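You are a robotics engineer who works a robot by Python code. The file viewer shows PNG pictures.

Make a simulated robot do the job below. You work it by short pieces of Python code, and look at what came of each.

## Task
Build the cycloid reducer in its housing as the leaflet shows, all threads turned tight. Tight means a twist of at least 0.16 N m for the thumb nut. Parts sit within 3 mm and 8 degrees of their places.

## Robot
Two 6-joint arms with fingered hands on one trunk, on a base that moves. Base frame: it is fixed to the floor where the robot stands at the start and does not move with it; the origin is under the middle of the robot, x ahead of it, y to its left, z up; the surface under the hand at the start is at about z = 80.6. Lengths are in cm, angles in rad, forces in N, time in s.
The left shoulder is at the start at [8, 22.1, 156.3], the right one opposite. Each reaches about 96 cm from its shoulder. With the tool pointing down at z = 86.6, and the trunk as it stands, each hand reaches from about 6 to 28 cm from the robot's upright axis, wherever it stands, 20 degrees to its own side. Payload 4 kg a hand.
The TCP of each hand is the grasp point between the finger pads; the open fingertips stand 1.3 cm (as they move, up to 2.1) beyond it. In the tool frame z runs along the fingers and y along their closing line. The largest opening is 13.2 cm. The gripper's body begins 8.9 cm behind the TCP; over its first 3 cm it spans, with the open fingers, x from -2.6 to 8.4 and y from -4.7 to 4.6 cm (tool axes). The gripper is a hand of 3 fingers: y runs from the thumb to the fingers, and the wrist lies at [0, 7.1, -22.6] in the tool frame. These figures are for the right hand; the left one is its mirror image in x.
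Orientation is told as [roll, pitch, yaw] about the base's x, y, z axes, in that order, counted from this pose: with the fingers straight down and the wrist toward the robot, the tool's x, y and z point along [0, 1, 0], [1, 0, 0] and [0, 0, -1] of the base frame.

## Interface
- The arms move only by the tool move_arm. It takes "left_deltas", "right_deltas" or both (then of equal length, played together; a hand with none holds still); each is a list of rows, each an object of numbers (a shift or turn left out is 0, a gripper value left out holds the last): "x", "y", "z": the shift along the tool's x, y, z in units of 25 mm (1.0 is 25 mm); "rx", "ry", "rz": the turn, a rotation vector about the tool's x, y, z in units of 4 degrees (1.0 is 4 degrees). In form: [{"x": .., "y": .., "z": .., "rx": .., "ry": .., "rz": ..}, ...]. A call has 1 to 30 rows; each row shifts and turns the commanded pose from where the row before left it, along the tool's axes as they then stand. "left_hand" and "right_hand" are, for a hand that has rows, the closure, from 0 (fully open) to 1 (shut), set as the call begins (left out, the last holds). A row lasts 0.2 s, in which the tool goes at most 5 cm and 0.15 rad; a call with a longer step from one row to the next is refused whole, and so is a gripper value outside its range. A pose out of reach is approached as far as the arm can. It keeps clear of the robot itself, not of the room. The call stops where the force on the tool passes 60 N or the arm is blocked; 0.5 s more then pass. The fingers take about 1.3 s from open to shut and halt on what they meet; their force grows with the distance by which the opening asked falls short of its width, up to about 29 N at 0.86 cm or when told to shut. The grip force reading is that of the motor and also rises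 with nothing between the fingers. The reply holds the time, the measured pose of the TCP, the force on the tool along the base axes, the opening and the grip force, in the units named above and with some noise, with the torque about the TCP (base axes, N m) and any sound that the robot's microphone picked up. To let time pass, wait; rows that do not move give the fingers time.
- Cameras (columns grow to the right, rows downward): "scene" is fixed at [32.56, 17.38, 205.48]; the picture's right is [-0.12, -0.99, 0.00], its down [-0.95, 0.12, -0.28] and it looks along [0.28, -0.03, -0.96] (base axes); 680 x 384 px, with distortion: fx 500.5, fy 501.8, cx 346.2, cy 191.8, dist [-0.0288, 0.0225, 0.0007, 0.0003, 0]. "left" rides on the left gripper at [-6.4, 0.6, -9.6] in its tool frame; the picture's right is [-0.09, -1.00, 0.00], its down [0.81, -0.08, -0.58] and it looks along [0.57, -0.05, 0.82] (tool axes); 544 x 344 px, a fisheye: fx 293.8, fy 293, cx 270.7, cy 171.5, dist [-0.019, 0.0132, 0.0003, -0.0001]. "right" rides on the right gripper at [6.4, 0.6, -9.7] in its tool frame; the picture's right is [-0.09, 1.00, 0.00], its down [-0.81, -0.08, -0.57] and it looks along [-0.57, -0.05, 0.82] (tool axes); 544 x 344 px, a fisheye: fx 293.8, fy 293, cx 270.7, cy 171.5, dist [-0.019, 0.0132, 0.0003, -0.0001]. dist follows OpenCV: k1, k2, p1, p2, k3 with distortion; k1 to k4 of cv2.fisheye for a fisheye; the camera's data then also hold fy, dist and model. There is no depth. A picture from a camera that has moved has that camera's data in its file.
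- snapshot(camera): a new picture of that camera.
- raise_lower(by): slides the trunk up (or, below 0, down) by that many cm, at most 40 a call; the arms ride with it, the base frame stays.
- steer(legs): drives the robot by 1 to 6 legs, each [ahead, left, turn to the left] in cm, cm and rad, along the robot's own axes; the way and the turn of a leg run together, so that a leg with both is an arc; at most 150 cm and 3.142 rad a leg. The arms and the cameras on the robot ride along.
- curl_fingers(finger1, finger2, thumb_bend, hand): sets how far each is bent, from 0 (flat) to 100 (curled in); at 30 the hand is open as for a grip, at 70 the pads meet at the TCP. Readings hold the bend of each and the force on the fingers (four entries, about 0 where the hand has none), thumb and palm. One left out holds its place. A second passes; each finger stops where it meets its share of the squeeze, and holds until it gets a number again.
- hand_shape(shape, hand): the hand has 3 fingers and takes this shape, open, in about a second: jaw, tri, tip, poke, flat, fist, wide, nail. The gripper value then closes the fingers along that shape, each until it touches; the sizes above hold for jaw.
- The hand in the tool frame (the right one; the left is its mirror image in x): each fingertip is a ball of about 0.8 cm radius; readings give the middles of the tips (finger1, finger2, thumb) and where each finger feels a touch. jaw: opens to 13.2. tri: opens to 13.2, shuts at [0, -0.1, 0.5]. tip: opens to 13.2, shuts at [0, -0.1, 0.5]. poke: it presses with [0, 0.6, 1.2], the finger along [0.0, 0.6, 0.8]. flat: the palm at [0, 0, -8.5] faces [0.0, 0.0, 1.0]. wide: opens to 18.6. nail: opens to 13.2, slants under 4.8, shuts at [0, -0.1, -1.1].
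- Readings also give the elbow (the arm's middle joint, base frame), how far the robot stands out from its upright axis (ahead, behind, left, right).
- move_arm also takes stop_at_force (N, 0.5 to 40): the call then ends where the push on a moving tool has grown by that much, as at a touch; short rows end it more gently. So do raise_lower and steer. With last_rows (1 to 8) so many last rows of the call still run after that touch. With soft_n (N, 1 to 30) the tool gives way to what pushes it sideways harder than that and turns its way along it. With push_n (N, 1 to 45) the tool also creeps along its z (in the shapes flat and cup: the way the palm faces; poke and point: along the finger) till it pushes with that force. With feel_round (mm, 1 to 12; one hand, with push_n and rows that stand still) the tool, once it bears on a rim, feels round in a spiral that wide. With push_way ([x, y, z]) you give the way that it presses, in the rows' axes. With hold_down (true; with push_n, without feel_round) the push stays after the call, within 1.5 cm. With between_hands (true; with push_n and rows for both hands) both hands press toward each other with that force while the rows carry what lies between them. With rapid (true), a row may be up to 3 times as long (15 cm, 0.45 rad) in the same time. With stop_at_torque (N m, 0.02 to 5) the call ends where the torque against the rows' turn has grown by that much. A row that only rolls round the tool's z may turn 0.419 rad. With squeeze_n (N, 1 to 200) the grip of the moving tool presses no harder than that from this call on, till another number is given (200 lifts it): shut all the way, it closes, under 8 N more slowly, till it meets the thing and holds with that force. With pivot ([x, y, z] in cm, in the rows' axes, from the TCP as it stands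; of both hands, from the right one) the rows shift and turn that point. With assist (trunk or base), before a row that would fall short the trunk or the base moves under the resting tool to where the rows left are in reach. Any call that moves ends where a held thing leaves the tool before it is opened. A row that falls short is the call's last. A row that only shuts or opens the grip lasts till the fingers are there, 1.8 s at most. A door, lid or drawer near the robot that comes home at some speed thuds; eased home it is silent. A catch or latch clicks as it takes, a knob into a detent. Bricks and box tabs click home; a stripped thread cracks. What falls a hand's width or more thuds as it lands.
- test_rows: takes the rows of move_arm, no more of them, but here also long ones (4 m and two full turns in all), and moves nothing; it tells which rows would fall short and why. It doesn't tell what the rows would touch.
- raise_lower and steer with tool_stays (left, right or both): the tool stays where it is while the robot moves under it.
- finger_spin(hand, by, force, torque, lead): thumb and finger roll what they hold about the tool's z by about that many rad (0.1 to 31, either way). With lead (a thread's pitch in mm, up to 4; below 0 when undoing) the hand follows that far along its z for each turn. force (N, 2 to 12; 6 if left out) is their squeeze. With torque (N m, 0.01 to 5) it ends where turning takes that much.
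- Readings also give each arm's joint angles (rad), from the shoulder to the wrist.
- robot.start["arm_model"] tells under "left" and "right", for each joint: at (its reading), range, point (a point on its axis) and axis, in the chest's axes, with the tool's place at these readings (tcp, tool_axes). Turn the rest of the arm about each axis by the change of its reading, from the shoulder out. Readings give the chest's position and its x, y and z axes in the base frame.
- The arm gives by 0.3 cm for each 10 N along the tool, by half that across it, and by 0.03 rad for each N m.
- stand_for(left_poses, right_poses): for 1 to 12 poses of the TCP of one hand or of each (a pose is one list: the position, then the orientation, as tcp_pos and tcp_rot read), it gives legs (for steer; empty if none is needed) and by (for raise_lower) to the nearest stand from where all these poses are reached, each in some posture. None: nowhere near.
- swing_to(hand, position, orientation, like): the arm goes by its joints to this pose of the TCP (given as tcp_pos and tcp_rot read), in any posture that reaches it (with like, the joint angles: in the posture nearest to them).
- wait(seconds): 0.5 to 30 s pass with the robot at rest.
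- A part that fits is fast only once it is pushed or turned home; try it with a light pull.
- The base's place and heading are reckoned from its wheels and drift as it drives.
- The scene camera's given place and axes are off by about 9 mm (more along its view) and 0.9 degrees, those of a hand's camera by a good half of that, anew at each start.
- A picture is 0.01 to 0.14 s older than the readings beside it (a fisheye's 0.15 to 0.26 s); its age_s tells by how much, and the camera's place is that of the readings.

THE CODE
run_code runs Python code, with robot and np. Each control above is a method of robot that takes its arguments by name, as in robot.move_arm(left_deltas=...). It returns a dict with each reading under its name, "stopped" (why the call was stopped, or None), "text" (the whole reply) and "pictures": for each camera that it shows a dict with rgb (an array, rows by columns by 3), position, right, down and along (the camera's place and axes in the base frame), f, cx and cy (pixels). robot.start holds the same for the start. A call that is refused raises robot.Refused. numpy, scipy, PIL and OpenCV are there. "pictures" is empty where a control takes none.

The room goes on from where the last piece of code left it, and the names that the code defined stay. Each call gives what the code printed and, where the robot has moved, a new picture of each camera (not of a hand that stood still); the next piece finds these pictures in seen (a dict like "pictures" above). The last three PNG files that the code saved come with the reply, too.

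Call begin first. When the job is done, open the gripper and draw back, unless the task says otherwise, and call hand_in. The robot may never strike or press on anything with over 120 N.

Request:
begin()

```text
The code runs in /workdir/runs/start0.
t: 0.0
left_tcp_pos: [23.81, 74.7, 103.44]
left_tcp_rot: [-0.001, 0.002, -0.003]
left_ft_force: [-0.1, -0.2, -0.9]
left_wrist_torque: [0.0, -0.02, -0.01]
left_gripper_width: 13.2
left_grip_force: 0.1
left_shape: jaw
left_bend: [30.0, 30.0, 30.0]
left_finger forces: [0.0, 0.0, 0.1, 0.0, 0.1, 0.0]
left_fingertips: [[-1.16, 7.35, 0.48], [1.19, 7.42, 0.44], [0.01, -7.52, 0.48]]
left_joint angles: [1.164, 0.541, 0.0, 1.145, -0.677, -1.918, -1.326]
left_elbow: [16.95, 42.73, 125.96]
right_tcp_pos: [66.37, -15.73, 103.48]
right_tcp_rot: [-0.002, 0.003, 0.0]
right_ft_force: [-0.4, -0.2, 0.2]
right_wrist_torque: [0.01, -0.02, -0.03]
right_gripper_width: 13.2
right_grip_force: 0.0
right_shape: jaw
right_bend: [30.0, 30.0, 30.0]
right_finger forces: [0.0, 0.1, 0.0, 0.0, 0.1, 0.1]
right_fingertips: [[1.2, 7.33, 0.47], [-1.23, 7.36, 0.48], [-0.04, -7.49, 0.43]]
right_joint angles: [-0.094, 0.974, 0.0, 0.349, 0.068, -2.018, 0.101]
right_elbow: [40.91, -18.74, 138.12]
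trunk travel left (down, up): [-81.6, 2.4]
robot x, y, heading: [0.17, 0.15, 0.001]
stands out: [79.2, 29.0, 79.3, 29.6]
chest position: [0.45, 0.17, 156.41]
chest axes: [[1.0, 0.0, -0.0028], [0.0, 1.0, -0.0016], [0.0028, 0.0016, 1.0]]
at 0 s; pictures: scene, right, left
```

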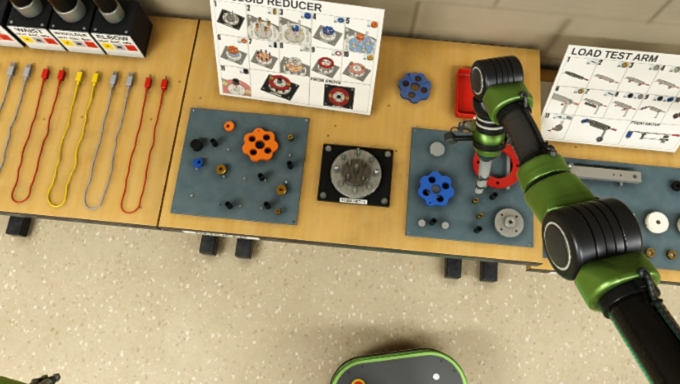

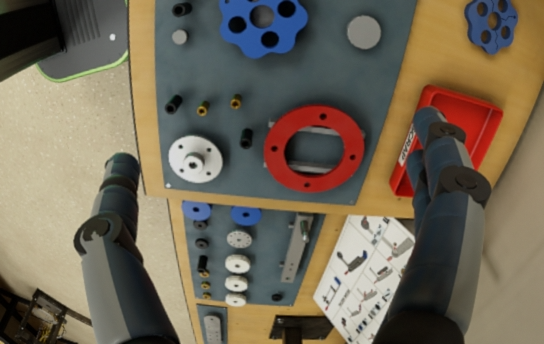

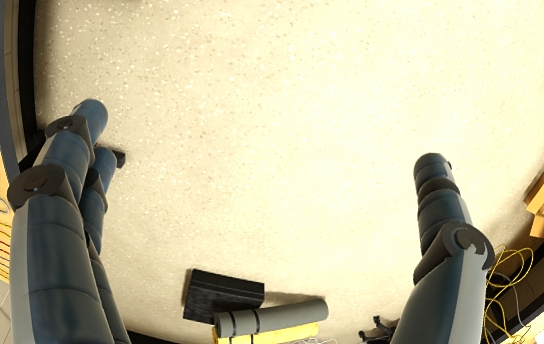

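```python
import cv2, time
from PIL import Image
print(robot.start.keys())
for k,v in robot.start['pictures'].items():
    print(k,{a:(b if a!='rgb' else b.shape) for a,b in v.items()})
print(robot.start['arm_model'])
im=robot.start['pictures']['scene']['rgb']
Image.fromarray(cv2.resize(im[0:125,200:400],None,fx=6,fy=6,interpolation=cv2.INTER_CUBIC)).save('a.png')
Image.fromarray(cv2.resize(im[90:260,160:410],None,fx=5,fy=5,interpolation=cv2.INTER_CUBIC)).save('b.png')
Image.fromarray(cv2.resize(im[60:260,380:600],None,fx=5,fy=5,interpolation=cv2.INTER_CUBIC)).save('c.png')
```

```text
dict_keys(['stopped', 'text', 't', 'left_tcp_pos', 'left_tcp_rot', 'left_ft_force', 'left_wrist_torque', 'left_gripper_width', 'left_grip_force', 'left_shape', 'left_bend', 'left_finger forces', 'left_fingertips', 'left_joint angles', 'left_elbow', 'right_tcp_pos', 'right_tcp_rot', 'right_ft_force', 'right_wrist_torque', 'right_gripper_width', 'right_grip_force', 'right_shape', 'right_bend', 'right_finger forces', 'right_fingertips', 'right_joint angles', 'right_elbow', 'trunk travel left (down, up)', 'robot x, y, heading', 'stands out', 'chest position', 'chest axes', 'pictures', 'arm_model'])
scene {'position': array([ 32.56,  17.38, 205.48]), 'right': array([-0.12  , -0.9928,  0.    ]), 'down': array([-0.9522,  0.1151, -0.2829]), 'along': array([ 0.2808, -0.0339, -0.9592]), 'f': 500.5, 'cx': 346.2, 'cy': 191.8, 'fy': 501.8, 'dist': array([-0.0288,  0.0225,  0.0007,  0.0003,  0.    ]), 'model': 'radial', 'age_s': 0.033, 'rgb': (384, 680, 3)}
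right {'position': array([ 66.97,  -9.46, 113.2 ]), 'right': array([ 0.9956, -0.0937, -0.0014]), 'down': array([-0.0758, -0.8146,  0.575 ]), 'along': array([-0.055 , -0.5725, -0.8181]), 'f': 293.8, 'cx': 270.7, 'cy': 171.5, 'fy': 293.0, 'dist': array([-0.019 ,  0.0132,  0.0003, -0.0001]), 'model': 'fisheye', 'age_s': 0.205, 'rgb': (344, 544, 3)}
left {'position': array([ 24.3 ,  68.2 , 113.11]), 'right': array([-9.958e-01, -9.210e-02,  7.000e-04]), 'down': array([-0.0748,  0.8146,  0.5751]), 'along': array([-0.0535,  0.5727, -0.818 ]), 'f': 293.8, 'cx': 270.7, 'cy': 171.5, 'fy': 293.0, 'dist': array([-0.019 ,  0.0132,  0.0003, -0.0001]), 'model': 'fisheye', 'age_s': 0.201, 'rgb': (344, 544, 3)}
{'left': {'at': [1.16466, 0.5407, 0.0, 1.14563, -0.67719, -1.91759, -1.32645], 'range': [[-1.8675, 1.8675], [-1.15192, 2.16421], [0.0, 0.0], [0.03491, 2.56563], [-2.86234, 2.86234], [-2.00713, 2.00713], [-3.00197, 3.00197]], 'point': [[7.53, 21.82, 10.43], [7.56, 21.84, 0.07], [9.87, 27.17, -9.56], [16.56, 42.61, -30.07], [21.03, 53.0, -32.55], [30.15, 74.22, -29.81], [25.68, 74.23, -35.19]], 'axis': [[-0.0028, -0.0016, 1.0], [0.9186, -0.3951, 0.002], [0.0, 0.0, 0.0], [0.9186, -0.3951, 0.002], [-0.3921, -0.9123, -0.1178], [0.7462, -0.2406, -0.6207], [0.6392, -0.0016, 0.769]], 'slides': [False, False, False, False, False, False, False], 'tcp': [23.18, 74.26, -52.4], 'tool_axes': [[-0.0001, 1.0, 0.0021], [1.0, 0.0001, 0.0046], [0.0046, 0.0021, -1.0]]}, 'right': {'at': [-0.09495, 0.97354, 0.0, 0.34959, 0.06789, -2.01673, 0.10193], 'range': [[-1.8675, 1.8675], [-1.15192, 2.16421], [0.0, 0.0], [0.03491, 2.56563], [-2.86234, 2.86234], [-2.00713, 2.00713], [-3.00197, 3.00197]], 'point': [[7.53, -22.35, 10.36], [7.56, -22.33, 0.0], [16.84, -21.44, -6.3], [40.6, -19.16, -17.85], [50.25, -18.23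, -24.19], [72.72, -16.09, -29.82], [68.24, -16.08, -35.2]], 'axis': [[0.0028, 0.0016, -1.0], [0.0948, -0.9955, -0.0013], [0.0, 0.0, 0.0], [0.0948, -0.9955, -0.0013], [0.9658, 0.0923, -0.2423], [0.0782, -0.9947, -0.0671], [-0.6396, 0.0016, -0.7687]], 'slides': [False, False, False, False, False, False, False], 'tcp': [65.74, -16.04, -52.41], 'tool_axes': [[0.0, 1.0, 0.002], [1.0, -0.0001, 0.0041], [0.0041, 0.002, -1.0]]}}
at 0 s; pictures: a.png, b.png, c.png
```

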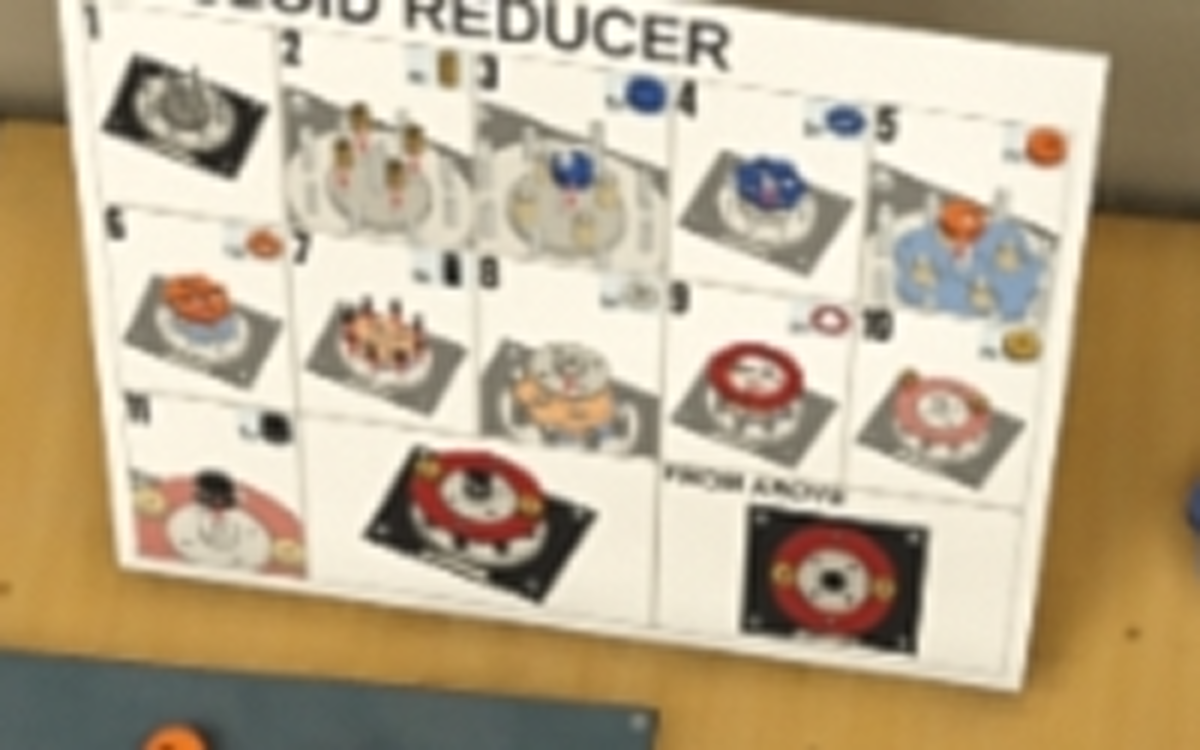

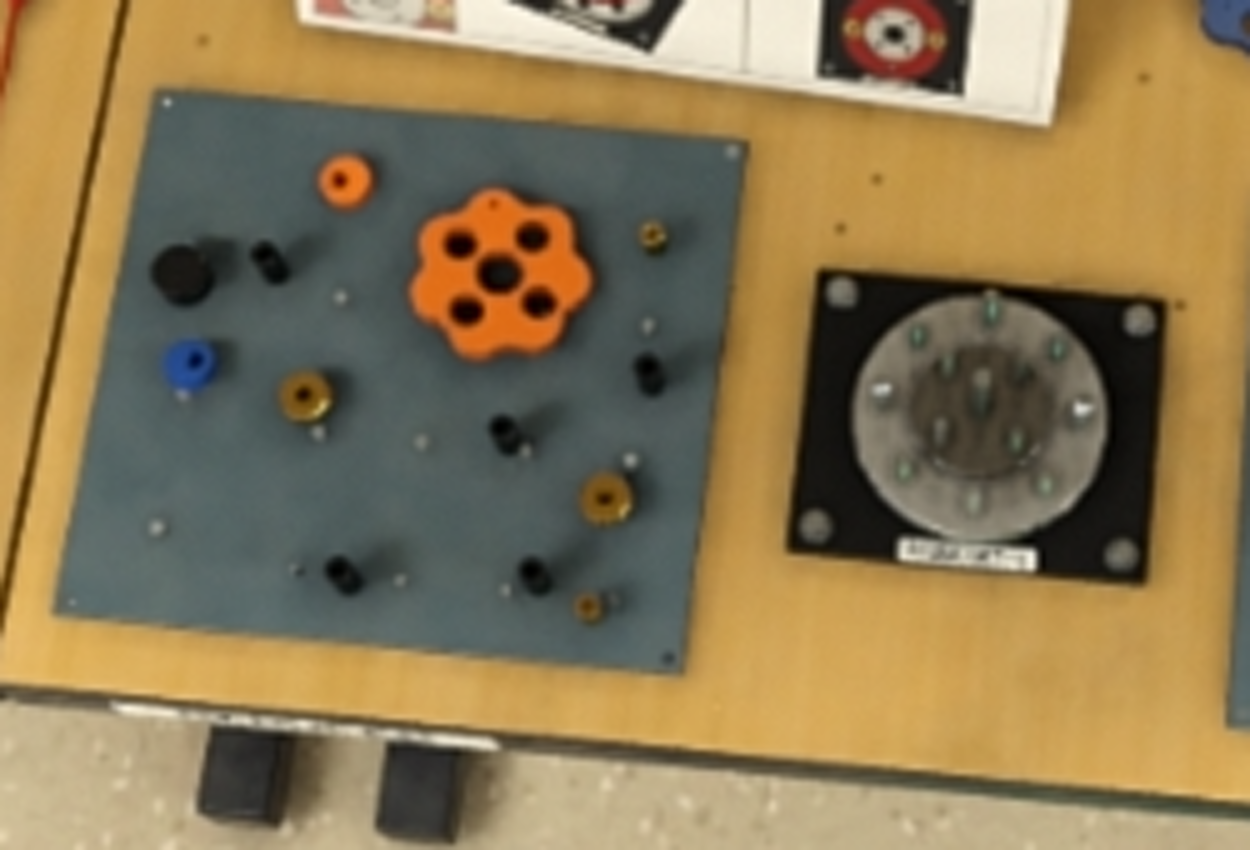

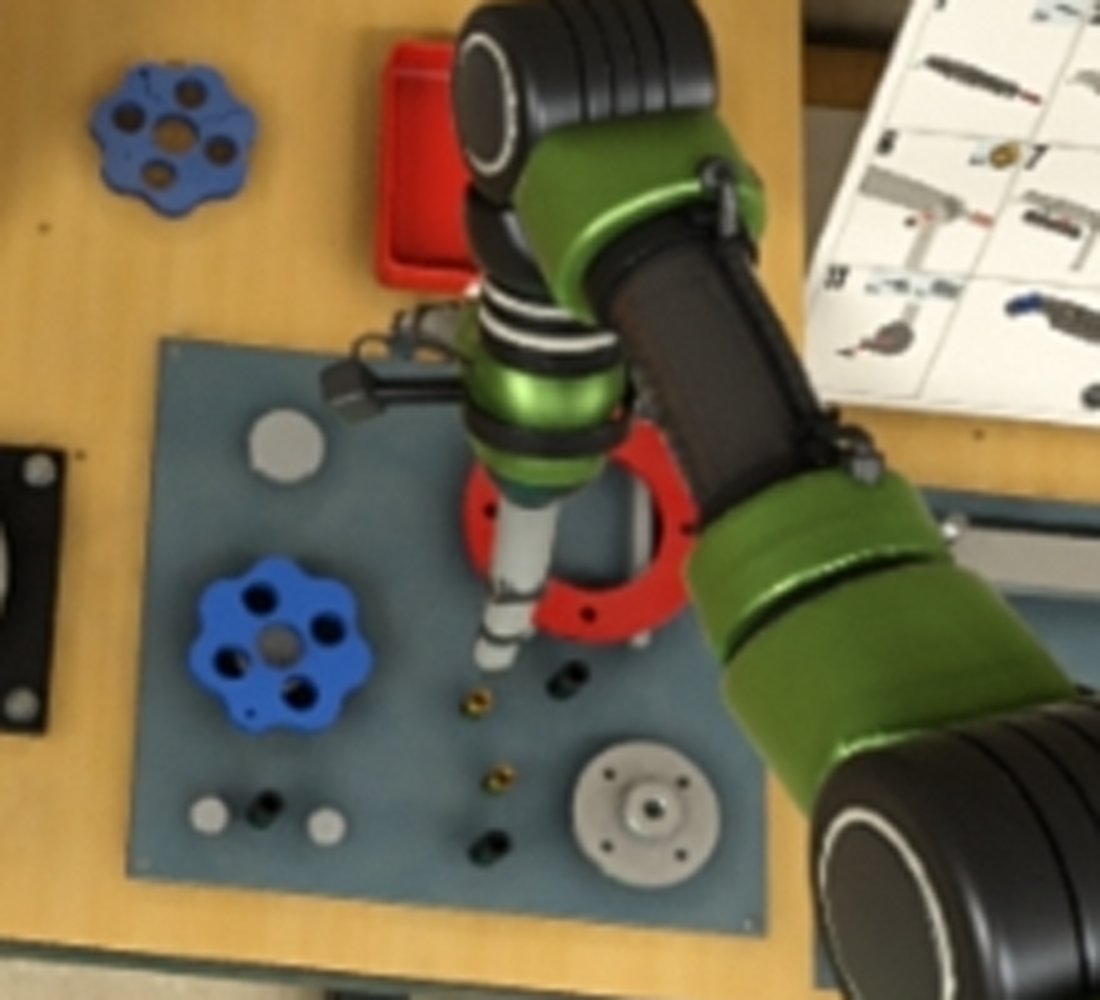

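```python
from scipy.spatial.transform import Rotation as Rot
np.set_printoptions(precision=3,suppress=True,linewidth=160)
R0=np.array([[0,1,0],[1,0,0],[0,0,-1.]]).T
def rpy2R(r): return Rot.from_euler('xyz',r).as_matrix()@R0
def R2rpy(R): return Rot.from_matrix(R@R0.T).as_euler('xyz')
def camR(c): return np.array([c['right'],c['down'],c['along']]).T
def Kof(c): return np.array([[c['f'],0,c['cx']],[0,c['fy'],c['cy']],[0,0,1.]])
def rayc(c,uv):
    uv=np.array(uv,float).reshape(-1,1,2)
    if c['model']=='fisheye':
        x=(uv[:,0,0]-c['cx'])/c['f']; y=(uv[:,0,1]-c['cy'])/c['fy']
        td=np.hypot(x,y); t=td.copy(); k=c['dist']
        for _ in range(12):
            t=td/(1+k[0]*t**2+k[1]*t**4+k[2]*t**6+k[3]*t**8)
        s=np.sin(t)/np.maximum(td,1e-9)
        d=np.stack([x*s,y*s,np.cos(t)],1)
    else:
        n=cv2.undistortPoints(uv,Kof(c),np.array(c['dist'])).reshape(-1,2)
        d=np.c_[n,np.ones(len(n))]; d/=np.linalg.norm(d,axis=1)[:,None]
    return d
def ray(c,uv): return rayc(c,uv)@camR(c).T
def hit(c,uv,z):
    d=ray(c,uv); t=(np.array(z)-c['position'][2])/d[:,2]
    return np.squeeze(c['position']+d*t[:,None])
def projc(c,q):
    if c['model']=='fisheye':
        r=np.hypot(q[:,0],q[:,1]); t=np.arctan2(r,q[:,2]); k=c['dist']
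        td=t*(1+k[0]*t**2+k[1]*t**4+k[2]*t**6+k[3]*t**8)
        s=td/np.maximum(r,1e-9)
        return np.c_[c['f']*q[:,0]*s+c['cx'],c['fy']*q[:,1]*s+c['cy']]
    x=q[:,0]/q[:,2];y=q[:,1]/q[:,2];r2=x*x+y*y;k1,k2,p1,p2,k3=c['dist']
    g=1+k1*r2+k2*r2*r2+k3*r2**3
    return np.c_[c['f']*(x*g+2*p1*x*y+p2*(r2+2*x*x))+c['cx'],c['fy']*(y*g+p1*(r2+2*y*y)+2*p2*x*y)+c['cy']]
def proj(c,P):
    P=np.array(P,float).reshape(-1,3)
    return projc(c,(P-c['position'])@camR(c))
sc=robot.start['pictures']['scene']
for n,uv,z in [('housing',(356,173),82),('leafBL',(220,94),80.6),('leafBR',(370,115),80.6),('edgeL',(0,211),80.6),('edgeR',(540,262),80.6),('orange',(260,144),82),('blue',(436,189),82),('ring',(497,165),82),('matLFL',(191,108),80.6),('matLNR',(296,224),80.6),('matRNR',(533,247),80.6),('matRFL',(412,127),80.6),('cracked',(414,87),81)]:
    print(n,hit(sc,uv,z))
print(robot.start['text'])
help(robot)
```

```text
housing [73.45   9.875 82.   ]
leafBL [101.28   44.285  80.6  ]
leafBR [89.961  3.911 80.6  ]
edgeL [ 74.805 102.819  80.6  ]
edgeR [ 45.131 -33.078  80.6  ]
orange [84.53  34.115 82.   ]
blue [ 66.678 -10.061  82.   ]
ring [ 71.225 -27.078  82.   ]
matLFL [98.008 52.42  80.6  ]
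matLNR [62.168 26.721 80.6  ]
matRNR [ 49.059 -32.173  80.6  ]
matRFL [85.094 -6.907 80.6  ]
cracked [96.71  -9.275 81.   ]
t: 0.0
left_tcp_pos: [23.81, 74.7, 103.44]
left_tcp_rot: [-0.001, 0.002, -0.003]
left_ft_force: [-0.1, -0.2, -0.9]
left_wrist_torque: [0.0, -0.02, -0.01]
left_gripper_width: 13.2
left_grip_force: 0.1
left_shape: jaw
left_bend: [30.0, 30.0, 30.0]
left_finger forces: [0.0, 0.0, 0.1, 0.0, 0.1, 0.0]
left_fingertips: [[-1.16, 7.35, 0.48], [1.19, 7.42, 0.44], [0.01, -7.52, 0.48]]
left_joint angles: [1.164, 0.541, 0.0, 1.145, -0.677, -1.918, -1.326]
left_elbow: [16.95, 42.73, 125.96]
right_tcp_pos: [66.37, -15.73, 103.48]
right_tcp_rot: [-0.002, 0.003, 0.0]
right_ft_force: [-0.4, -0.2, 0.2]
right_wrist_torque: [0.01, -0.02, -0.03]
right_gripper_width: 13.2
right_grip_force: 0.0
right_shape: jaw
right_bend: [30.0, 30.0, 30.0]
right_finger forces: [0.0, 0.1, 0.0, 0.0, 0.1, 0.1]
right_fingertips: [[1.2, 7.33, 0.47], [-1.23, 7.36, 0.48], [-0.04, -7.49, 0.43]]
right_joint angles: [-0.094, 0.974, 0.0, 0.349, 0.068, -2.018, 0.101]
right_elbow: [40.91, -18.74, 138.12]
trunk travel left (down, up): [-81.6, 2.4]
robot x, y, heading: [0.17, 0.15, 0.001]
stands out: [79.2, 29.0, 79.3, 29.6]
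chest position: [0.45, 0.17, 156.41]
chest axes: [[1.0, 0.0, -0.0028], [0.0, 1.0, -0.0016], [0.0028, 0.0016, 1.0]]
Help on Robot in module __main__ object:

class Robot(builtins.object)
 |  Methods defined here:
 |
 |  __getattr__(self, name)
 |
 |  __init__(self)
 |      Initialize self.  See help(type(self)) for accurate signature.
 |
 |  ----------------------------------------------------------------------
 |  Data descriptors defined here:
 |
 |  __dict__
 |      dictionary for instance variables
 |
 |  __weakref__
 |      list of weak references to the object
 |
 |  ----------------------------------------------------------------------
 |  Data and other attributes defined here:
 |
 |  Refused = <class '__main__.Refused'>
at 0 s; pictures: none, as the robot has not moved
```

```python
from scipy.optimize import least_squares
AM=robot.start['arm_model']
def rodr(a,t):
    K=np.array([[0,-a[2],a[1]],[a[2],0,-a[0]],[-a[1],a[0],0]])
    return np.eye(3)+np.sin(t)*K+(1-np.cos(t))*K@K
IDX=[0,1,3,4,5,6]
AMn={h:dict(at=np.array(m['at']),ax=[np.array(a)/max(np.linalg.norm(a),1e-9) for a in m['axis']],pt=np.array(m['point']),rng=np.array(m['range']),tcp=np.array(m['tcp']),R=Rot.from_matrix(np.array(m['tool_axes']).T).as_matrix()) for h,m in AM.items()}
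def fk(h,q,full=False):
    m=AMn[h]; R=np.eye(3); p=np.zeros(3); axs=[];pts=[]
    for i in IDX:
        a=m['ax'][i]; o=m['pt'][i]
        axs.append(R@a); pts.append(R@o+p)
        Ri=rodr(a,q[i]-m['at'][i]); p=p+R@(o-Ri@o); R=R@Ri
    P=R@m['tcp']+p; RR=R@m['R']
    return (P,RR,np.array(axs),np.array(pts)) if full else (P,RR)
def ik(h,P,R,q0,it=40):
    q=np.array(q0,float); rng=AMn[h]['rng']
    for k in range(it):
        p,r,axs,pts=fk(h,q,True)
        e=np.r_[(P-p)/30,cv2.Rodrigues(R@r.T)[0].ravel()]
        if np.abs(e).max()<2e-4: return q,True
        J=np.r_[np.cross(axs,p-pts).T/30,axs.T]
        dq=np.linalg.solve(J.T@J+1e-4*np.eye(6),J.T@e)
        dq*=min(1,0.5/np.abs(dq).max())
        q[IDX]+=dq; q=np.clip(q,rng[:,0],rng[:,1])
    return q,False
def margin(h,q):
    rng=AMn[h]['rng']; return np.minimum(q-rng[:,0],rng[:,1]-q)[IDX].min()
for h in AM: print(fk(h,AMn[h]['at']))
def ikall(h,P,R,n=12):
    rs=np.random.RandomState(0); out=[]
    for k in range(n):
        q0=np.array([0,0.3,0,1.2,rs.uniform(-2.5,2.5),rs.uniform(-1.8,1.8),rs.uniform(-2.8,2.8)])
        q,ok=ik(h,P,R,q0)
        if ok and not any(np.abs(q-o).max()<0.05 for o in out): out.append(q)
    return out
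t0=time.time()
for dz in [-70,-55,-40]:
  for yaw in np.arange(0,360,45):
    print(dz,yaw,[np.round(q[IDX],2).tolist() for q in ikall('right',np.array([55,-5,dz]),rpy2R([0,0,np.radians(yaw)]),8)])
print(time.time()-t0)
```

```text
(array([ 23.18,  74.26, -52.4 ]), array([[-0.   ,  1.   ,  0.005],
       [ 1.   ,  0.   ,  0.002],
       [ 0.002,  0.005, -1.   ]]))
(array([ 65.74, -16.04, -52.41]), array([[ 0.   ,  1.   ,  0.004],
       [ 1.   , -0.   ,  0.002],
       [ 0.002,  0.004, -1.   ]]))
-70 0 []
-70 45 []
-70 90 [[-0.47, 0.61, 0.49, 2.53, 1.49, 2.22], [-0.47, 0.61, 0.49, -0.61, -1.49, -0.92]]
-70 135 [[-0.48, 0.34, 0.93, 2.41, 1.16, 1.53]]
-70 180 [[-0.41, 0.21, 1.13, 2.75, 0.72, 0.62], [-0.41, 0.21, 1.13, -0.39, -0.72, -2.52]]
-70 225 [[-0.28, 0.21, 1.12, 0.47, -0.76, 2.39], [-0.28, 0.21, 1.12, -2.67, 0.76, -0.75]]
-70 270 [[-0.21, 0.36, 0.9, 0.74, -1.21, 1.53], [-0.21, 0.36, 0.9, -2.4, 1.21, -1.61]]
-70 315 [[-0.23, 0.65, 0.4, 0.58, -1.49, 0.84], [-0.23, 0.65, 0.4, -2.56, 1.49, -2.3]]
-55 0 []
-55 45 []
-55 90 [[-0.47, 0.42, 1.26, -0.67, -1.96, -1.27], [-0.47, 0.42, 1.26, 2.48, 1.96, 1.87]]
-55 135 [[-0.48, 0.27, 1.49, 2.48, 1.53, 1.22]]
-55 180 [[-0.41, 0.16, 1.64, 2.86, 1.16, 0.43], [-0.41, 0.16, 1.64, -0.28, -1.15, -2.71]]
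-55 225 [[-0.28, 0.16, 1.63, 0.34, -1.18, 2.61], [-0.28, 0.16, 1.63, -2.8, 1.18, -0.53]]
-55 270 [[-0.21, 0.28, 1.47, 0.68, -1.58, 1.85], [-0.21, 0.28, 1.47, -2.46, 1.58, -1.29]]
-55 315 [[-0.23, 0.44, 1.24, 0.64, -2.0, 1.2], [-0.23, 0.44, 1.24, -2.5, 2.0, -1.95]]
-40 0 []
-40 45 []
-40 90 []
-40 135 [[-0.48, 0.38, 1.78, 2.45, 1.84, 0.97]]
-40 180 [[-0.41, 0.28, 1.93, -0.26, -1.56, -2.82]]
-40 225 [[-0.28, 0.29, 1.92, 0.31, -1.58, 2.74], [-0.28, 0.29, 1.92, -2.83, 1.58, -0.4]]
-40 270 [[-0.21, 0.39, 1.76, 0.72, -1.89, 2.11], [-0.21, 0.39, 1.76, -2.42, 1.89, -1.03]]
-40 315 []
3.4323999881744385
at 0 s; pictures: none, as the robot has not moved
```

```python
ST=dict(robot.start)
def upd(r):
    global ST
    ST=r; return r
def chest():
    return np.array(ST['chest position']), Rot.from_matrix(np.array(ST['chest axes']).T).as_matrix()
def pose(h): return np.array(ST[h+'_tcp_pos']), rpy2R(ST[h+'_tcp_rot'])
def joints(h): return np.array(ST[h+'_joint angles'])
def ikw(h,P,R,q0=None):
    c,C=chest()
    if q0 is None: return ikall(h,C.T@(np.array(P)-c),C.T@R)
    return ik(h,C.T@(np.array(P)-c),C.T@R,q0)
def show(h=None):
    for hh in ([h] if h else ['left','right']):
        print(hh,'t',ST['t'],'pos',ST[hh+'_tcp_pos'],'rot',ST[hh+'_tcp_rot'],'F',ST[hh+'_ft_force'],'T',ST[hh+'_wrist_torque'],'w',ST[hh+'_gripper_width'],'gf',ST[hh+'_grip_force'],'q',ST[hh+'_joint angles'],'stop',ST.get('stopped'))
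print(ikw('right',[48,-22,104],rpy2R([0,0,2.2])))
print(ikw('left',[45,32,104],rpy2R([0,0,-2.2])))
```

```text
[array([-0.163, -0.027,  0.   ,  1.935,  2.53 ,  1.552,  1.003]), array([-0.163, -0.027,  0.   ,  1.935, -0.612, -1.551, -2.139])]
[array([ 0.129, -0.112,  0.   ,  2.022,  2.649,  1.409,  0.766]), array([ 0.129, -0.112,  0.   ,  2.022, -0.492, -1.409, -2.375])]
at 0 s; pictures: none, as the robot has not moved
```

```python
r=upd(robot.swing_to(hand='right',position=[48,-22,106],orientation=[0,0,2.2],like=[-0.163,-0.027,0,1.935,-0.612,-1.551,-2.139])); print(r['text'])
r=upd(robot.swing_to(hand='left',position=[45,32,106],orientation=[0,0,-2.2],like=[0.129,-0.112,0,2.022,-0.492,-1.409,-2.375])); print(r['text'])
```

```text
t: 4.0
left_tcp_pos: [23.81, 74.72, 103.43]
left_tcp_rot: [-0.001, 0.002, -0.003]
left_ft_force: [-0.2, -1.2, 0.4]
left_wrist_torque: [0.0, 0.02, 0.0]
left_gripper_width: 13.2
left_grip_force: 0.0
left_shape: jaw
left_bend: [30.0, 30.0, 30.0]
left_finger forces: [0.1, 0.1, 0.0, 0.1, 0.0, 0.0]
left_fingertips: [[-1.16, 7.35, 0.48], [1.19, 7.42, 0.44], [0.01, -7.52, 0.48]]
left_joint angles: [1.162, 0.545, 0.0, 1.136, -0.677, -1.916, -1.323]
left_elbow: [16.92, 42.77, 126.29]
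right_tcp_pos: [48.03, -22.06, 105.98]
right_tcp_rot: [0.002, 0.0, 2.195]
right_ft_force: [-0.6, 0.0, 0.1]
right_wrist_torque: [0.0, 0.01, -0.02]
right_gripper_width: 13.2
right_grip_force: 0.0
right_shape: jaw
right_bend: [30.0, 30.0, 30.0]
right_finger forces: [0.0, 0.0, 0.0, 0.0, 0.0, 0.0]
right_fingertips: [[1.2, 7.33, 0.47], [-1.23, 7.36, 0.48], [-0.04, -7.49, 0.43]]
right_joint angles: [-0.155, -0.014, 0.0, 1.988, -0.609, -1.604, -2.178]
right_elbow: [11.03, -21.68, 118.81]
trunk travel left (down, up): [-81.6, 2.4]
robot x, y, heading: [0.17, 0.15, 0.001]
stands out: [53.8, 29.0, 79.4, 30.0]
chest position: [0.17, 0.29, 156.27]
chest axes: [[1.0, 0.0, -0.0016], [0.0, 1.0, -0.0015], [0.0016, 0.0015, 1.0]]
t: 7.6
left_tcp_pos: [44.95, 31.86, 106.0]
left_tcp_rot: [-0.002, -0.003, -2.2]
left_ft_force: [-0.5, 0.9, 0.1]
left_wrist_torque: [-0.02, -0.01, -0.01]
left_gripper_width: 13.2
left_grip_force: 0.2
left_shape: jaw
left_bend: [30.0, 30.0, 30.0]
left_finger forces: [0.0, 0.1, 0.0, 0.0, 0.1, 0.0]
left_fingertips: [[-1.16, 7.35, 0.48], [1.19, 7.42, 0.44], [0.01, -7.52, 0.48]]
left_joint angles: [0.127, -0.099, 0.0, 2.077, -0.487, -1.47, -2.407]
left_elbow: [7.68, 22.23, 118.65]
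right_tcp_pos: [48.05, -22.05, 106.0]
right_tcp_rot: [0.002, 0.0, 2.195]
right_ft_force: [0.6, -0.3, -0.5]
right_wrist_torque: [0.0, -0.02, 0.0]
right_gripper_width: 13.2
right_grip_force: 0.0
right_shape: jaw
right_bend: [30.0, 30.0, 30.0]
right_finger forces: [0.0, 0.1, 0.0, 0.0, 0.0, 0.0]
right_fingertips: [[1.2, 7.33, 0.47], [-1.23, 7.36, 0.48], [-0.04, -7.49, 0.43]]
right_joint angles: [-0.159, -0.016, 0.0, 1.988, -0.611, -1.606, -2.176]
right_elbow: [11.03, -21.68, 118.81]
trunk travel left (down, up): [-81.6, 2.4]
robot x, y, heading: [0.17, 0.15, 0.001]
stands out: [53.8, 29.0, 39.5, 30.3]
chest position: [0.2, -0.03, 156.28]
chest axes: [[1.0, 0.0, -0.0017], [0.0, 1.0, -0.0002], [0.0017, 0.0002, 1.0]]
at 8 s; pictures: scene, right, left
```

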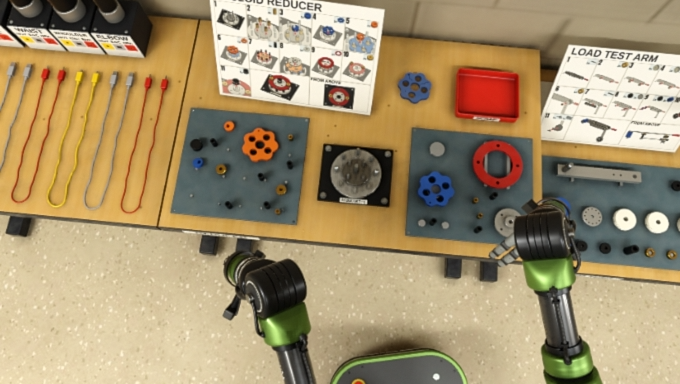

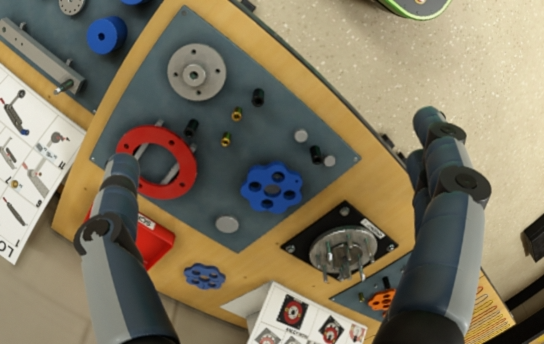

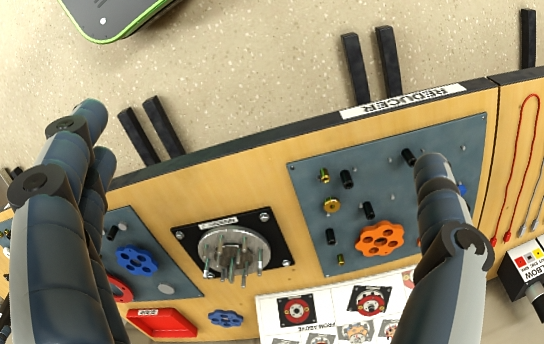

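```python
sc0=seen['scene']
for uv in [(210,254),(245,257),(453,277),(488,280)]: print(hit(sc0,uv,0))
for z in (20,30,40): print(hit(sc0,[(400,349),(333,380),(466,380)],z))
edge=hit(sc0,[(160,229),(540,263)],80.6); print(edge, np.arctan2(*(edge[1]-edge[0])[[0,1]]))
m=hit(sc0,[(171,212),(296,224),(406,235),(533,247)],80.8);print(m, np.arctan((m[3]-m[0])[0]/(m[3]-m[0])[1]))
```

```text
[72.916 69.299  0.   ]
[69.949 54.957  0.   ]
[ 51.585 -28.826   0.   ]
[ 48.649 -42.813   0.   ]
[[ 27.062  -1.151  20.   ]
 [ 19.65   23.594  20.   ]
 [ 14.02  -22.501  20.   ]]
[[ 27.358  -0.152  30.   ]
 [ 20.346  23.259  30.   ]
 [ 15.02  -20.351  30.   ]]
[[ 27.655   0.847  40.   ]
 [ 21.042  22.924  40.   ]
 [ 16.019 -18.2    40.   ]]
[[ 65.029  61.392  80.6  ]
 [ 44.886 -33.021  80.6  ]] -2.931396061797111
[[ 69.116  58.421  80.8  ]
 [ 62.121  26.706  80.8  ]
 [ 55.943  -0.703  80.8  ]
 [ 49.033 -32.094  80.8  ]] 0.21833716705522888
at 8 s; pictures: none, as the robot has not moved
```

```python
r=upd(robot.steer(legs=[[0,21.4,0],[20.4,0,0],[0,0,-0.218]])); print(r['text'])
```

```text
t: 12.2
left_tcp_pos: [71.06, 43.92, 106.05]
left_tcp_rot: [-0.003, -0.004, -2.414]
left_ft_force: [0.3, -0.5, 0.2]
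left_wrist_torque: [-0.01, 0.02, -0.02]
left_gripper_width: 13.2
left_grip_force: 0.1
left_shape: jaw
left_bend: [30.0, 30.0, 30.0]
left_finger forces: [0.1, 0.0, 0.1, 0.0, 0.0, 0.0]
left_fingertips: [[-1.16, 7.35, 0.48], [1.19, 7.42, 0.44], [0.01, -7.52, 0.48]]
left_joint angles: [0.129, -0.099, 0.0, 2.079, -0.485, -1.47, -2.409]
left_elbow: [32.52, 41.84, 118.87]
right_tcp_pos: [62.62, -9.74, 105.97]
right_tcp_rot: [0.002, -0.002, 1.983]
right_ft_force: [-1.1, 1.0, -0.5]
right_wrist_torque: [0.0, -0.01, -0.02]
right_gripper_width: 13.2
right_grip_force: 0.1
right_shape: jaw
right_bend: [30.0, 30.0, 30.0]
right_finger forces: [0.0, 0.1, 0.1, 0.0, 0.0, 0.0]
right_fingertips: [[1.2, 7.33, 0.47], [-1.23, 7.36, 0.48], [-0.04, -7.49, 0.43]]
right_joint angles: [-0.159, -0.016, 0.0, 1.99, -0.611, -1.606, -2.176]
right_elbow: [26.76, -1.76, 118.93]
trunk travel left (down, up): [-81.6, 2.4]
robot x, y, heading: [20.1, 21.79, -0.215]
stands out: [53.8, 29.0, 39.5, 30.3]
chest position: [20.45, 21.99, 156.29]
chest axes: [[0.9776, -0.2103, -0.0013], [0.2103, 0.9776, -0.0002], [0.0013, -0.0001, 1.0]]
at 12 s; pictures: scene, right, left
```

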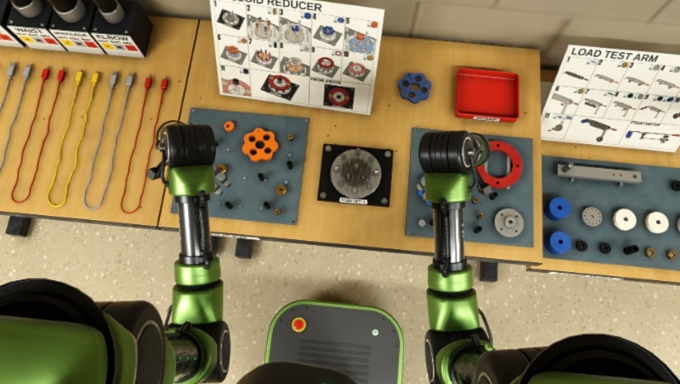

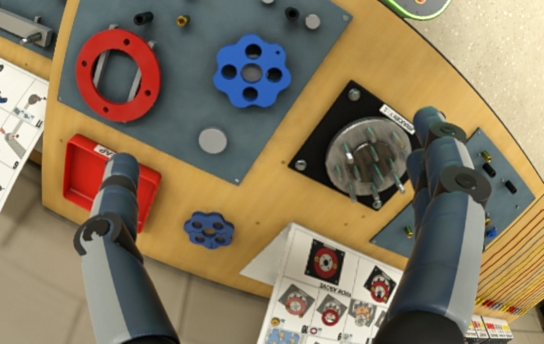

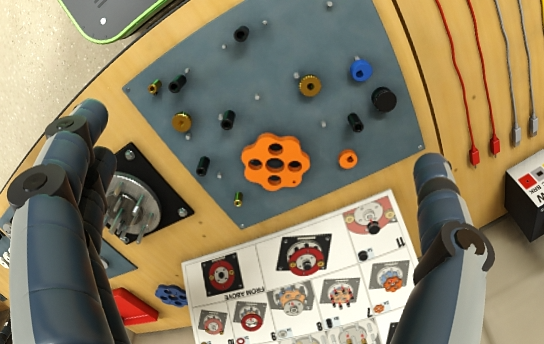

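```python
TH=-0.218; U=np.array([np.cos(TH),np.sin(TH),0]); V=np.array([-np.sin(TH),np.cos(TH),0]); Z=np.array([0,0,1.])
def rows_between(P0,Ra,P1,Rb,step=3.0,astep=0.12,n=None):
    w=Rot.from_matrix(Ra.T@Rb).as_rotvec(); d=np.array(P1,float)-P0
    if n is None: n=max(1,int(np.ceil(np.linalg.norm(d)/step)),int(np.ceil(np.linalg.norm(w)/astep)))
    rows=[];R=Ra
    for i in range(n):
        s=R.T@d/n/2.5; a=w/n/np.radians(4)
        rows.append(dict(x=float(s[0]),y=float(s[1]),z=float(s[2]),rx=float(a[0]),ry=float(a[1]),rz=float(a[2])))
        R=R@Rot.from_rotvec(w/n).as_matrix()
    return rows
def mv(h,rows,hand=None,**kw):
    a={h+'_deltas':rows}
    if hand is not None: a[h+'_hand']=float(hand)
    r=upd(robot.move_arm(**a,**kw))
    if r['stopped']: print('STOPPED:',r['stopped'])
    return r
def pathcheck(h,P1,Rb,P0=None,Ra=None,q=None):
    if P0 is None: P0,Ra=pose(h); q=joints(h)
    w=Rot.from_matrix(Ra.T@Rb).as_rotvec(); d=np.array(P1,float)-P0
    n=max(1,int(np.linalg.norm(d)/4)+1,int(np.linalg.norm(w)/0.15)+1); mm=9
    for i in range(1,n+1):
        q,ok=ikw(h,P0+d*i/n,Ra@Rot.from_rotvec(w*i/n).as_matrix(),q)
        if not ok: return False,i/n,q
        mm=min(mm,margin(h,q))
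    return True,mm,q
def go(h,P,R=None,step=3.0,astep=0.12,hand=None,check=True,**kw):
    P0,Ra=pose(h)
    if R is None: R=Ra
    if check:
        ok,mm,q=pathcheck(h,P,R)
        if not ok: raise Exception(f'path not reachable at {mm} q={q}')
    rows=rows_between(P0,Ra,P,R,step,astep)
    for i in range(0,len(rows),30):
        r=mv(h,rows[i:i+30],hand,**kw)
        if r['stopped']: break
    return r
def Rd(yawdeg): return rpy2R([0,0,np.radians(yawdeg)])
def snap(c):
    r=robot.snapshot(camera=c)
    return r['pictures'][c]
def save(name,im,f=1):
    if f!=1: im=cv2.resize(im,None,fx=f,fy=f,interpolation=cv2.INTER_CUBIC)
    Image.fromarray(im).save(name)
BL=hit(sc0,(220,94),80.8);BR=hit(sc0,(370,115),80.8)
e=(BR-BL)/np.linalg.norm(BR-BL)
d=ray(sc0,(384.5,9))[0]
for zt in (100,104,106,108,110):
    T=hit(sc0,(384.5,9),zt); print(T,(T-BR)@e,np.linalg.norm(T-BR))
print(BL,BR,np.linalg.norm(BR-BL))
print(hit(seen['left'],[(392,189),(181,262)],80.8))
r=robot.snapshot(camera='left'); print(r.keys(), r['text'])
```

```text
[108.982  -1.388 100.   ] -0.036686026539634146 27.60888153693172
[106.084  -0.676 104.   ] 0.06036557509009461 28.677545155456738
[104.635  -0.32  106.   ] 0.10889137590495594 29.515355305750138
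[103.186   0.036 108.   ] 0.15741717671981983 30.53462708389799
[101.737   0.392 110.   ] 0.2059429775346807 31.717871194760086
[101.17   44.242  80.8  ] [89.869  3.933 80.8  ] 41.86386330323512
[[99.852 43.467 80.8  ]
 [88.126  2.791 80.8  ]]
dict_keys(['stopped', 'text', 'taken', 'pictures']) taken
at 12 s; pictures: none, as the robot has not moved
```

```python
CAMT={}
for h in ('left','right'):
    c=robot.start['pictures'][h]; P=np.array(robot.start[h+'_tcp_pos']);R=rpy2R(robot.start[h+'_tcp_rot'])
    CAMT[h]=(R.T@(c['position']-P),R.T@camR(c)); print(CAMT[h])
Lup=np.array([104.5,-0.3,106.1])-BR; Lup/=np.linalg.norm(Lup); Ln=np.cross(e,Lup); print(Ln)
Le=e.copy(); LB=BL-0.6*U
def leafpt(a,b): return LB+Le*a+Lup*b
def campose(h,Cpos,along,down):
    along=along/np.linalg.norm(along); down=down-along*(down@along); down/=np.linalg.norm(down)
    Rc=np.array([np.cross(down,along),down,along]).T
    R=Rc@CAMT[h][1].T; R=Rot.from_matrix(R).as_matrix()
    return Cpos-R@CAMT[h][0],R
for a,b in [(10,20),(21,20),(32,20),(10,10),(21,10),(32,10)]:
    P,R=campose('left',leafpt(a,b)+Ln*18,-Ln,Lup)
    print(P,R2rpy(R),pathcheck('left',P,R))
```

```text
(array([-6.508,  0.49 , -9.664]), array([[-0.095,  0.814,  0.573],
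       [-0.996, -0.078, -0.054],
       [ 0.001, -0.576,  0.818]]))
(array([ 6.251,  0.571, -9.734]), array([[-0.094, -0.816, -0.571],
       [ 0.996, -0.078, -0.053],
       [-0.001, -0.573,  0.819]]))
[-0.825  0.231  0.516]
[102.417  33.263 101.007] [ 0.413  0.043 -1.933] (True, np.float64(0.5647585328486817), array([-0.002,  0.684,  0.   ,  0.749, -0.79 , -1.058, -1.305]))
[ 99.448  22.672 101.007] [ 0.413  0.043 -1.933] (True, np.float64(0.5491535614109846), array([-0.185,  0.702,  0.   ,  0.717, -0.829, -1.179, -1.155]))
[ 96.478  12.08  101.007] [ 0.413  0.043 -1.933] (True, np.float64(0.3538359444798039), array([-0.36 ,  0.875,  0.   ,  0.389, -0.881, -1.207, -0.909]))
[97.463 34.697 92.44 ] [ 0.413  0.043 -1.933] (True, np.float64(0.5957780222413414), array([ 0.004,  0.572,  0.   ,  0.684, -0.874, -0.934, -1.154]))
[94.493 24.105 92.44 ] [ 0.413  0.043 -1.933] (True, np.float64(0.5736078161334266), array([-0.196,  0.593,  0.   ,  0.649, -0.895, -1.071, -0.997]))
[91.524 13.513 92.44 ] [ 0.413  0.043 -1.933] (False, 1.0, array([-0.386,  0.818,  0.   ,  0.221, -0.955, -1.087, -0.699]))
at 12 s; pictures: none, as the robot has not moved
```

```python
LP=[]
def rectify_leaf(c,a0,a1,b0,b1,s=40):
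    A,B=np.meshgrid(np.arange(a0,a1,1/s),np.arange(b1,b0,-1/s))
    P=LB+A.reshape(-1,1)*Le+B.reshape(-1,1)*Lup
    uv=proj(c,P).astype(np.float32).reshape(*A.shape,2)
    return cv2.remap(c['rgb'],uv[...,0],uv[...,1],cv2.INTER_CUBIC)
P,R=campose('left',leafpt(10,20)+Ln*22,-Ln,Lup)
go('left',P,R)
c=snap('left'); LP.append(c); show('left')
save('a.png',c['rgb'][::-1,::-1],2.5)
```

```text
left t 14.8 pos [99.02, 33.9, 103.06] rot [0.411, 0.044, -1.932] F [-0.1, 0.1, 0.7] T [0.0, -0.01, -0.02] w 13.2 gf 0.1 q [-0.005, 0.511, 0.0, 1.115, -0.731, -1.199, -1.449] stop None
at 15 s; pictures: scene, left, a.png
```

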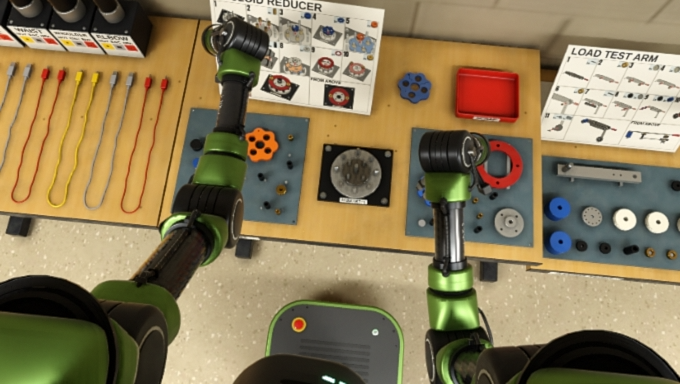

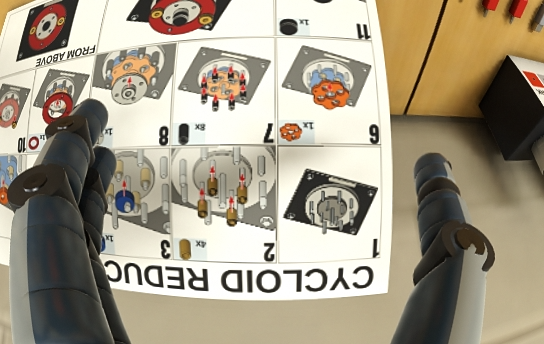

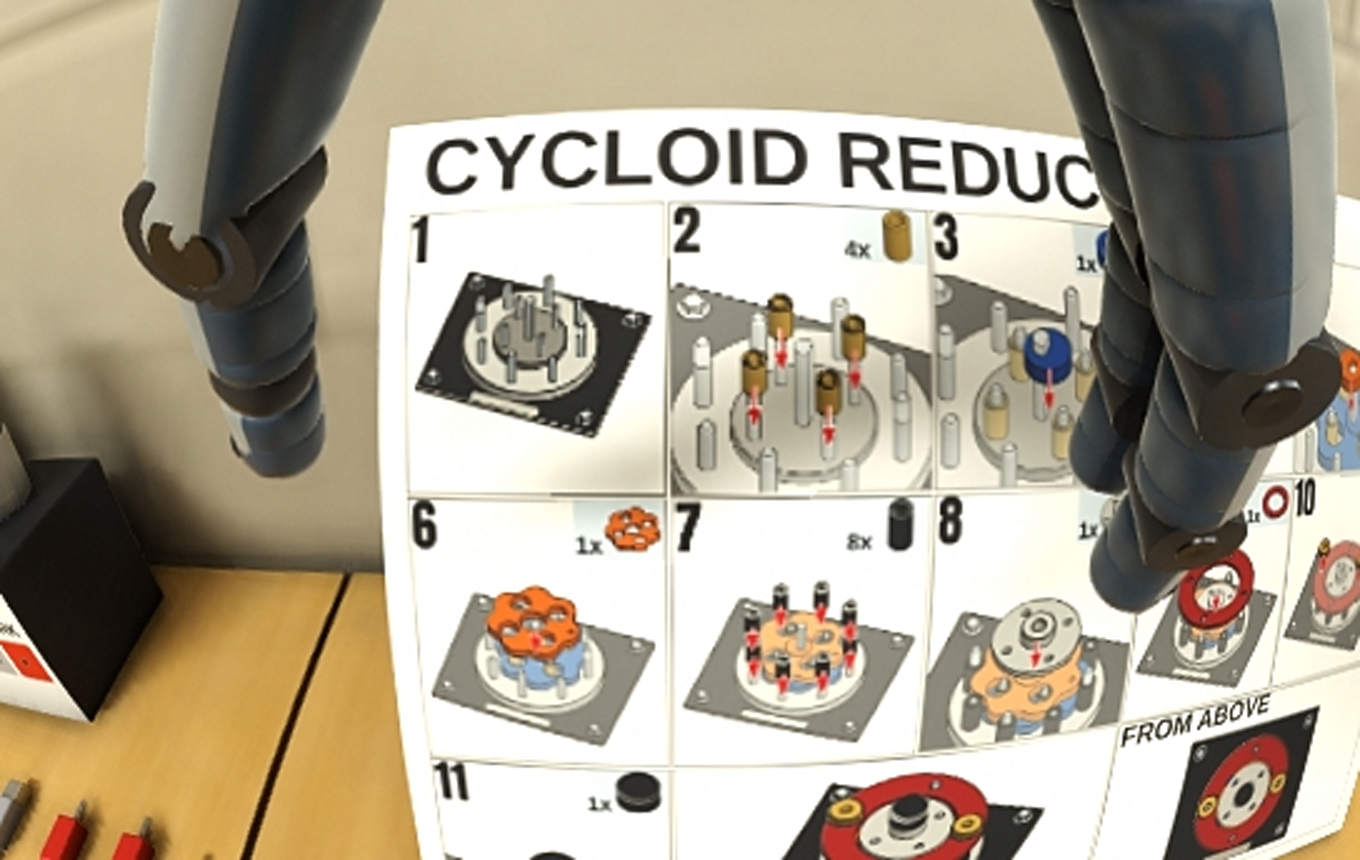

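```python
outs=[]
for a,b in [(12.5,21),(21,21),(29,21),(35,20)]:
    P,R=campose('left',leafpt(a,b)+Ln*17,-Ln,Lup)
    print(pathcheck('left',P,R)[:2])
    go('left',P,R); robot.wait(seconds=0.5)
    c=snap('left'); LP.append(c)
    outs.append(rectify_leaf(c,a-8.5,a+8.5,9,28,45))
save('a.png',np.hstack(outs[:2])); save('b.png',np.hstack(outs[2:]))
```

```text
(True, np.float64(0.6448736281290564))
(True, np.float64(0.577203404052988))
(True, np.float64(0.3641928705793469))
(False, 0.5)
Traceback (most recent call last):
  File "code11", line 6, in <module>
    go('left',P,R); robot.wait(seconds=0.5)
    ~~^^^^^^^^^^^^
  File "code8", line 32, in go
    if not ok: raise Exception(f'path not reachable at {mm} q={q}')
               ^^^^^^^^^^^^^^^^^^^^^^^^^^^^^^^^^^^^^^^^^^^^^^^^^^^^
Exception: path not reachable at 0.5 q=[-0.355  0.996  0.     0.153 -0.912 -1.127 -0.817]
at 21 s; pictures: scene, left
```

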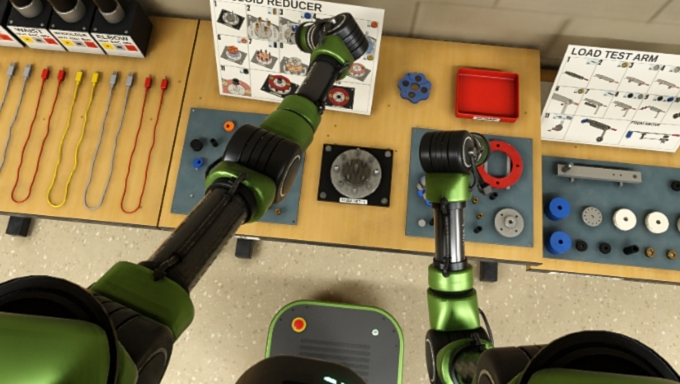

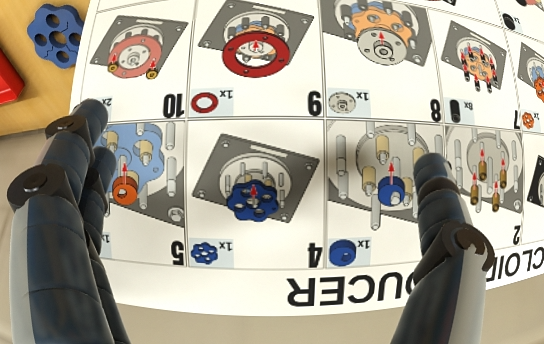

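```python
Cp=leafpt(30,21)+Ln*17
P,R=campose('left',Cp,leafpt(36,19)-Cp,Lup)
print(pathcheck('left',P,R),(P-LB)@Ln)
Cp=leafpt(29,21)+Ln*18
P,R=campose('left',Cp,leafpt(36,19)-Cp,Lup)
print(pathcheck('left',P,R),(P-LB)@Ln, [(P+R@np.array(t)-LB)@Ln for t in ST['left_fingertips']])
save('a.png',np.hstack(outs[:2])); save('b.png',outs[2],1.3)
```

```text
(True, np.float64(0.5064944152213363), array([-0.29 ,  0.798,  0.   ,  0.585, -0.595, -1.066, -1.371])) 6.133472252774072
(True, np.float64(0.5872340183391991), array([-0.274,  0.712,  0.   ,  0.763, -0.542, -1.11 , -1.462])) 7.253898099902255 [np.float64(10.65363756047932), np.float64(9.361890641968234), np.float64(3.767431631017167)]
at 21 s; pictures: a.png, b.png
```

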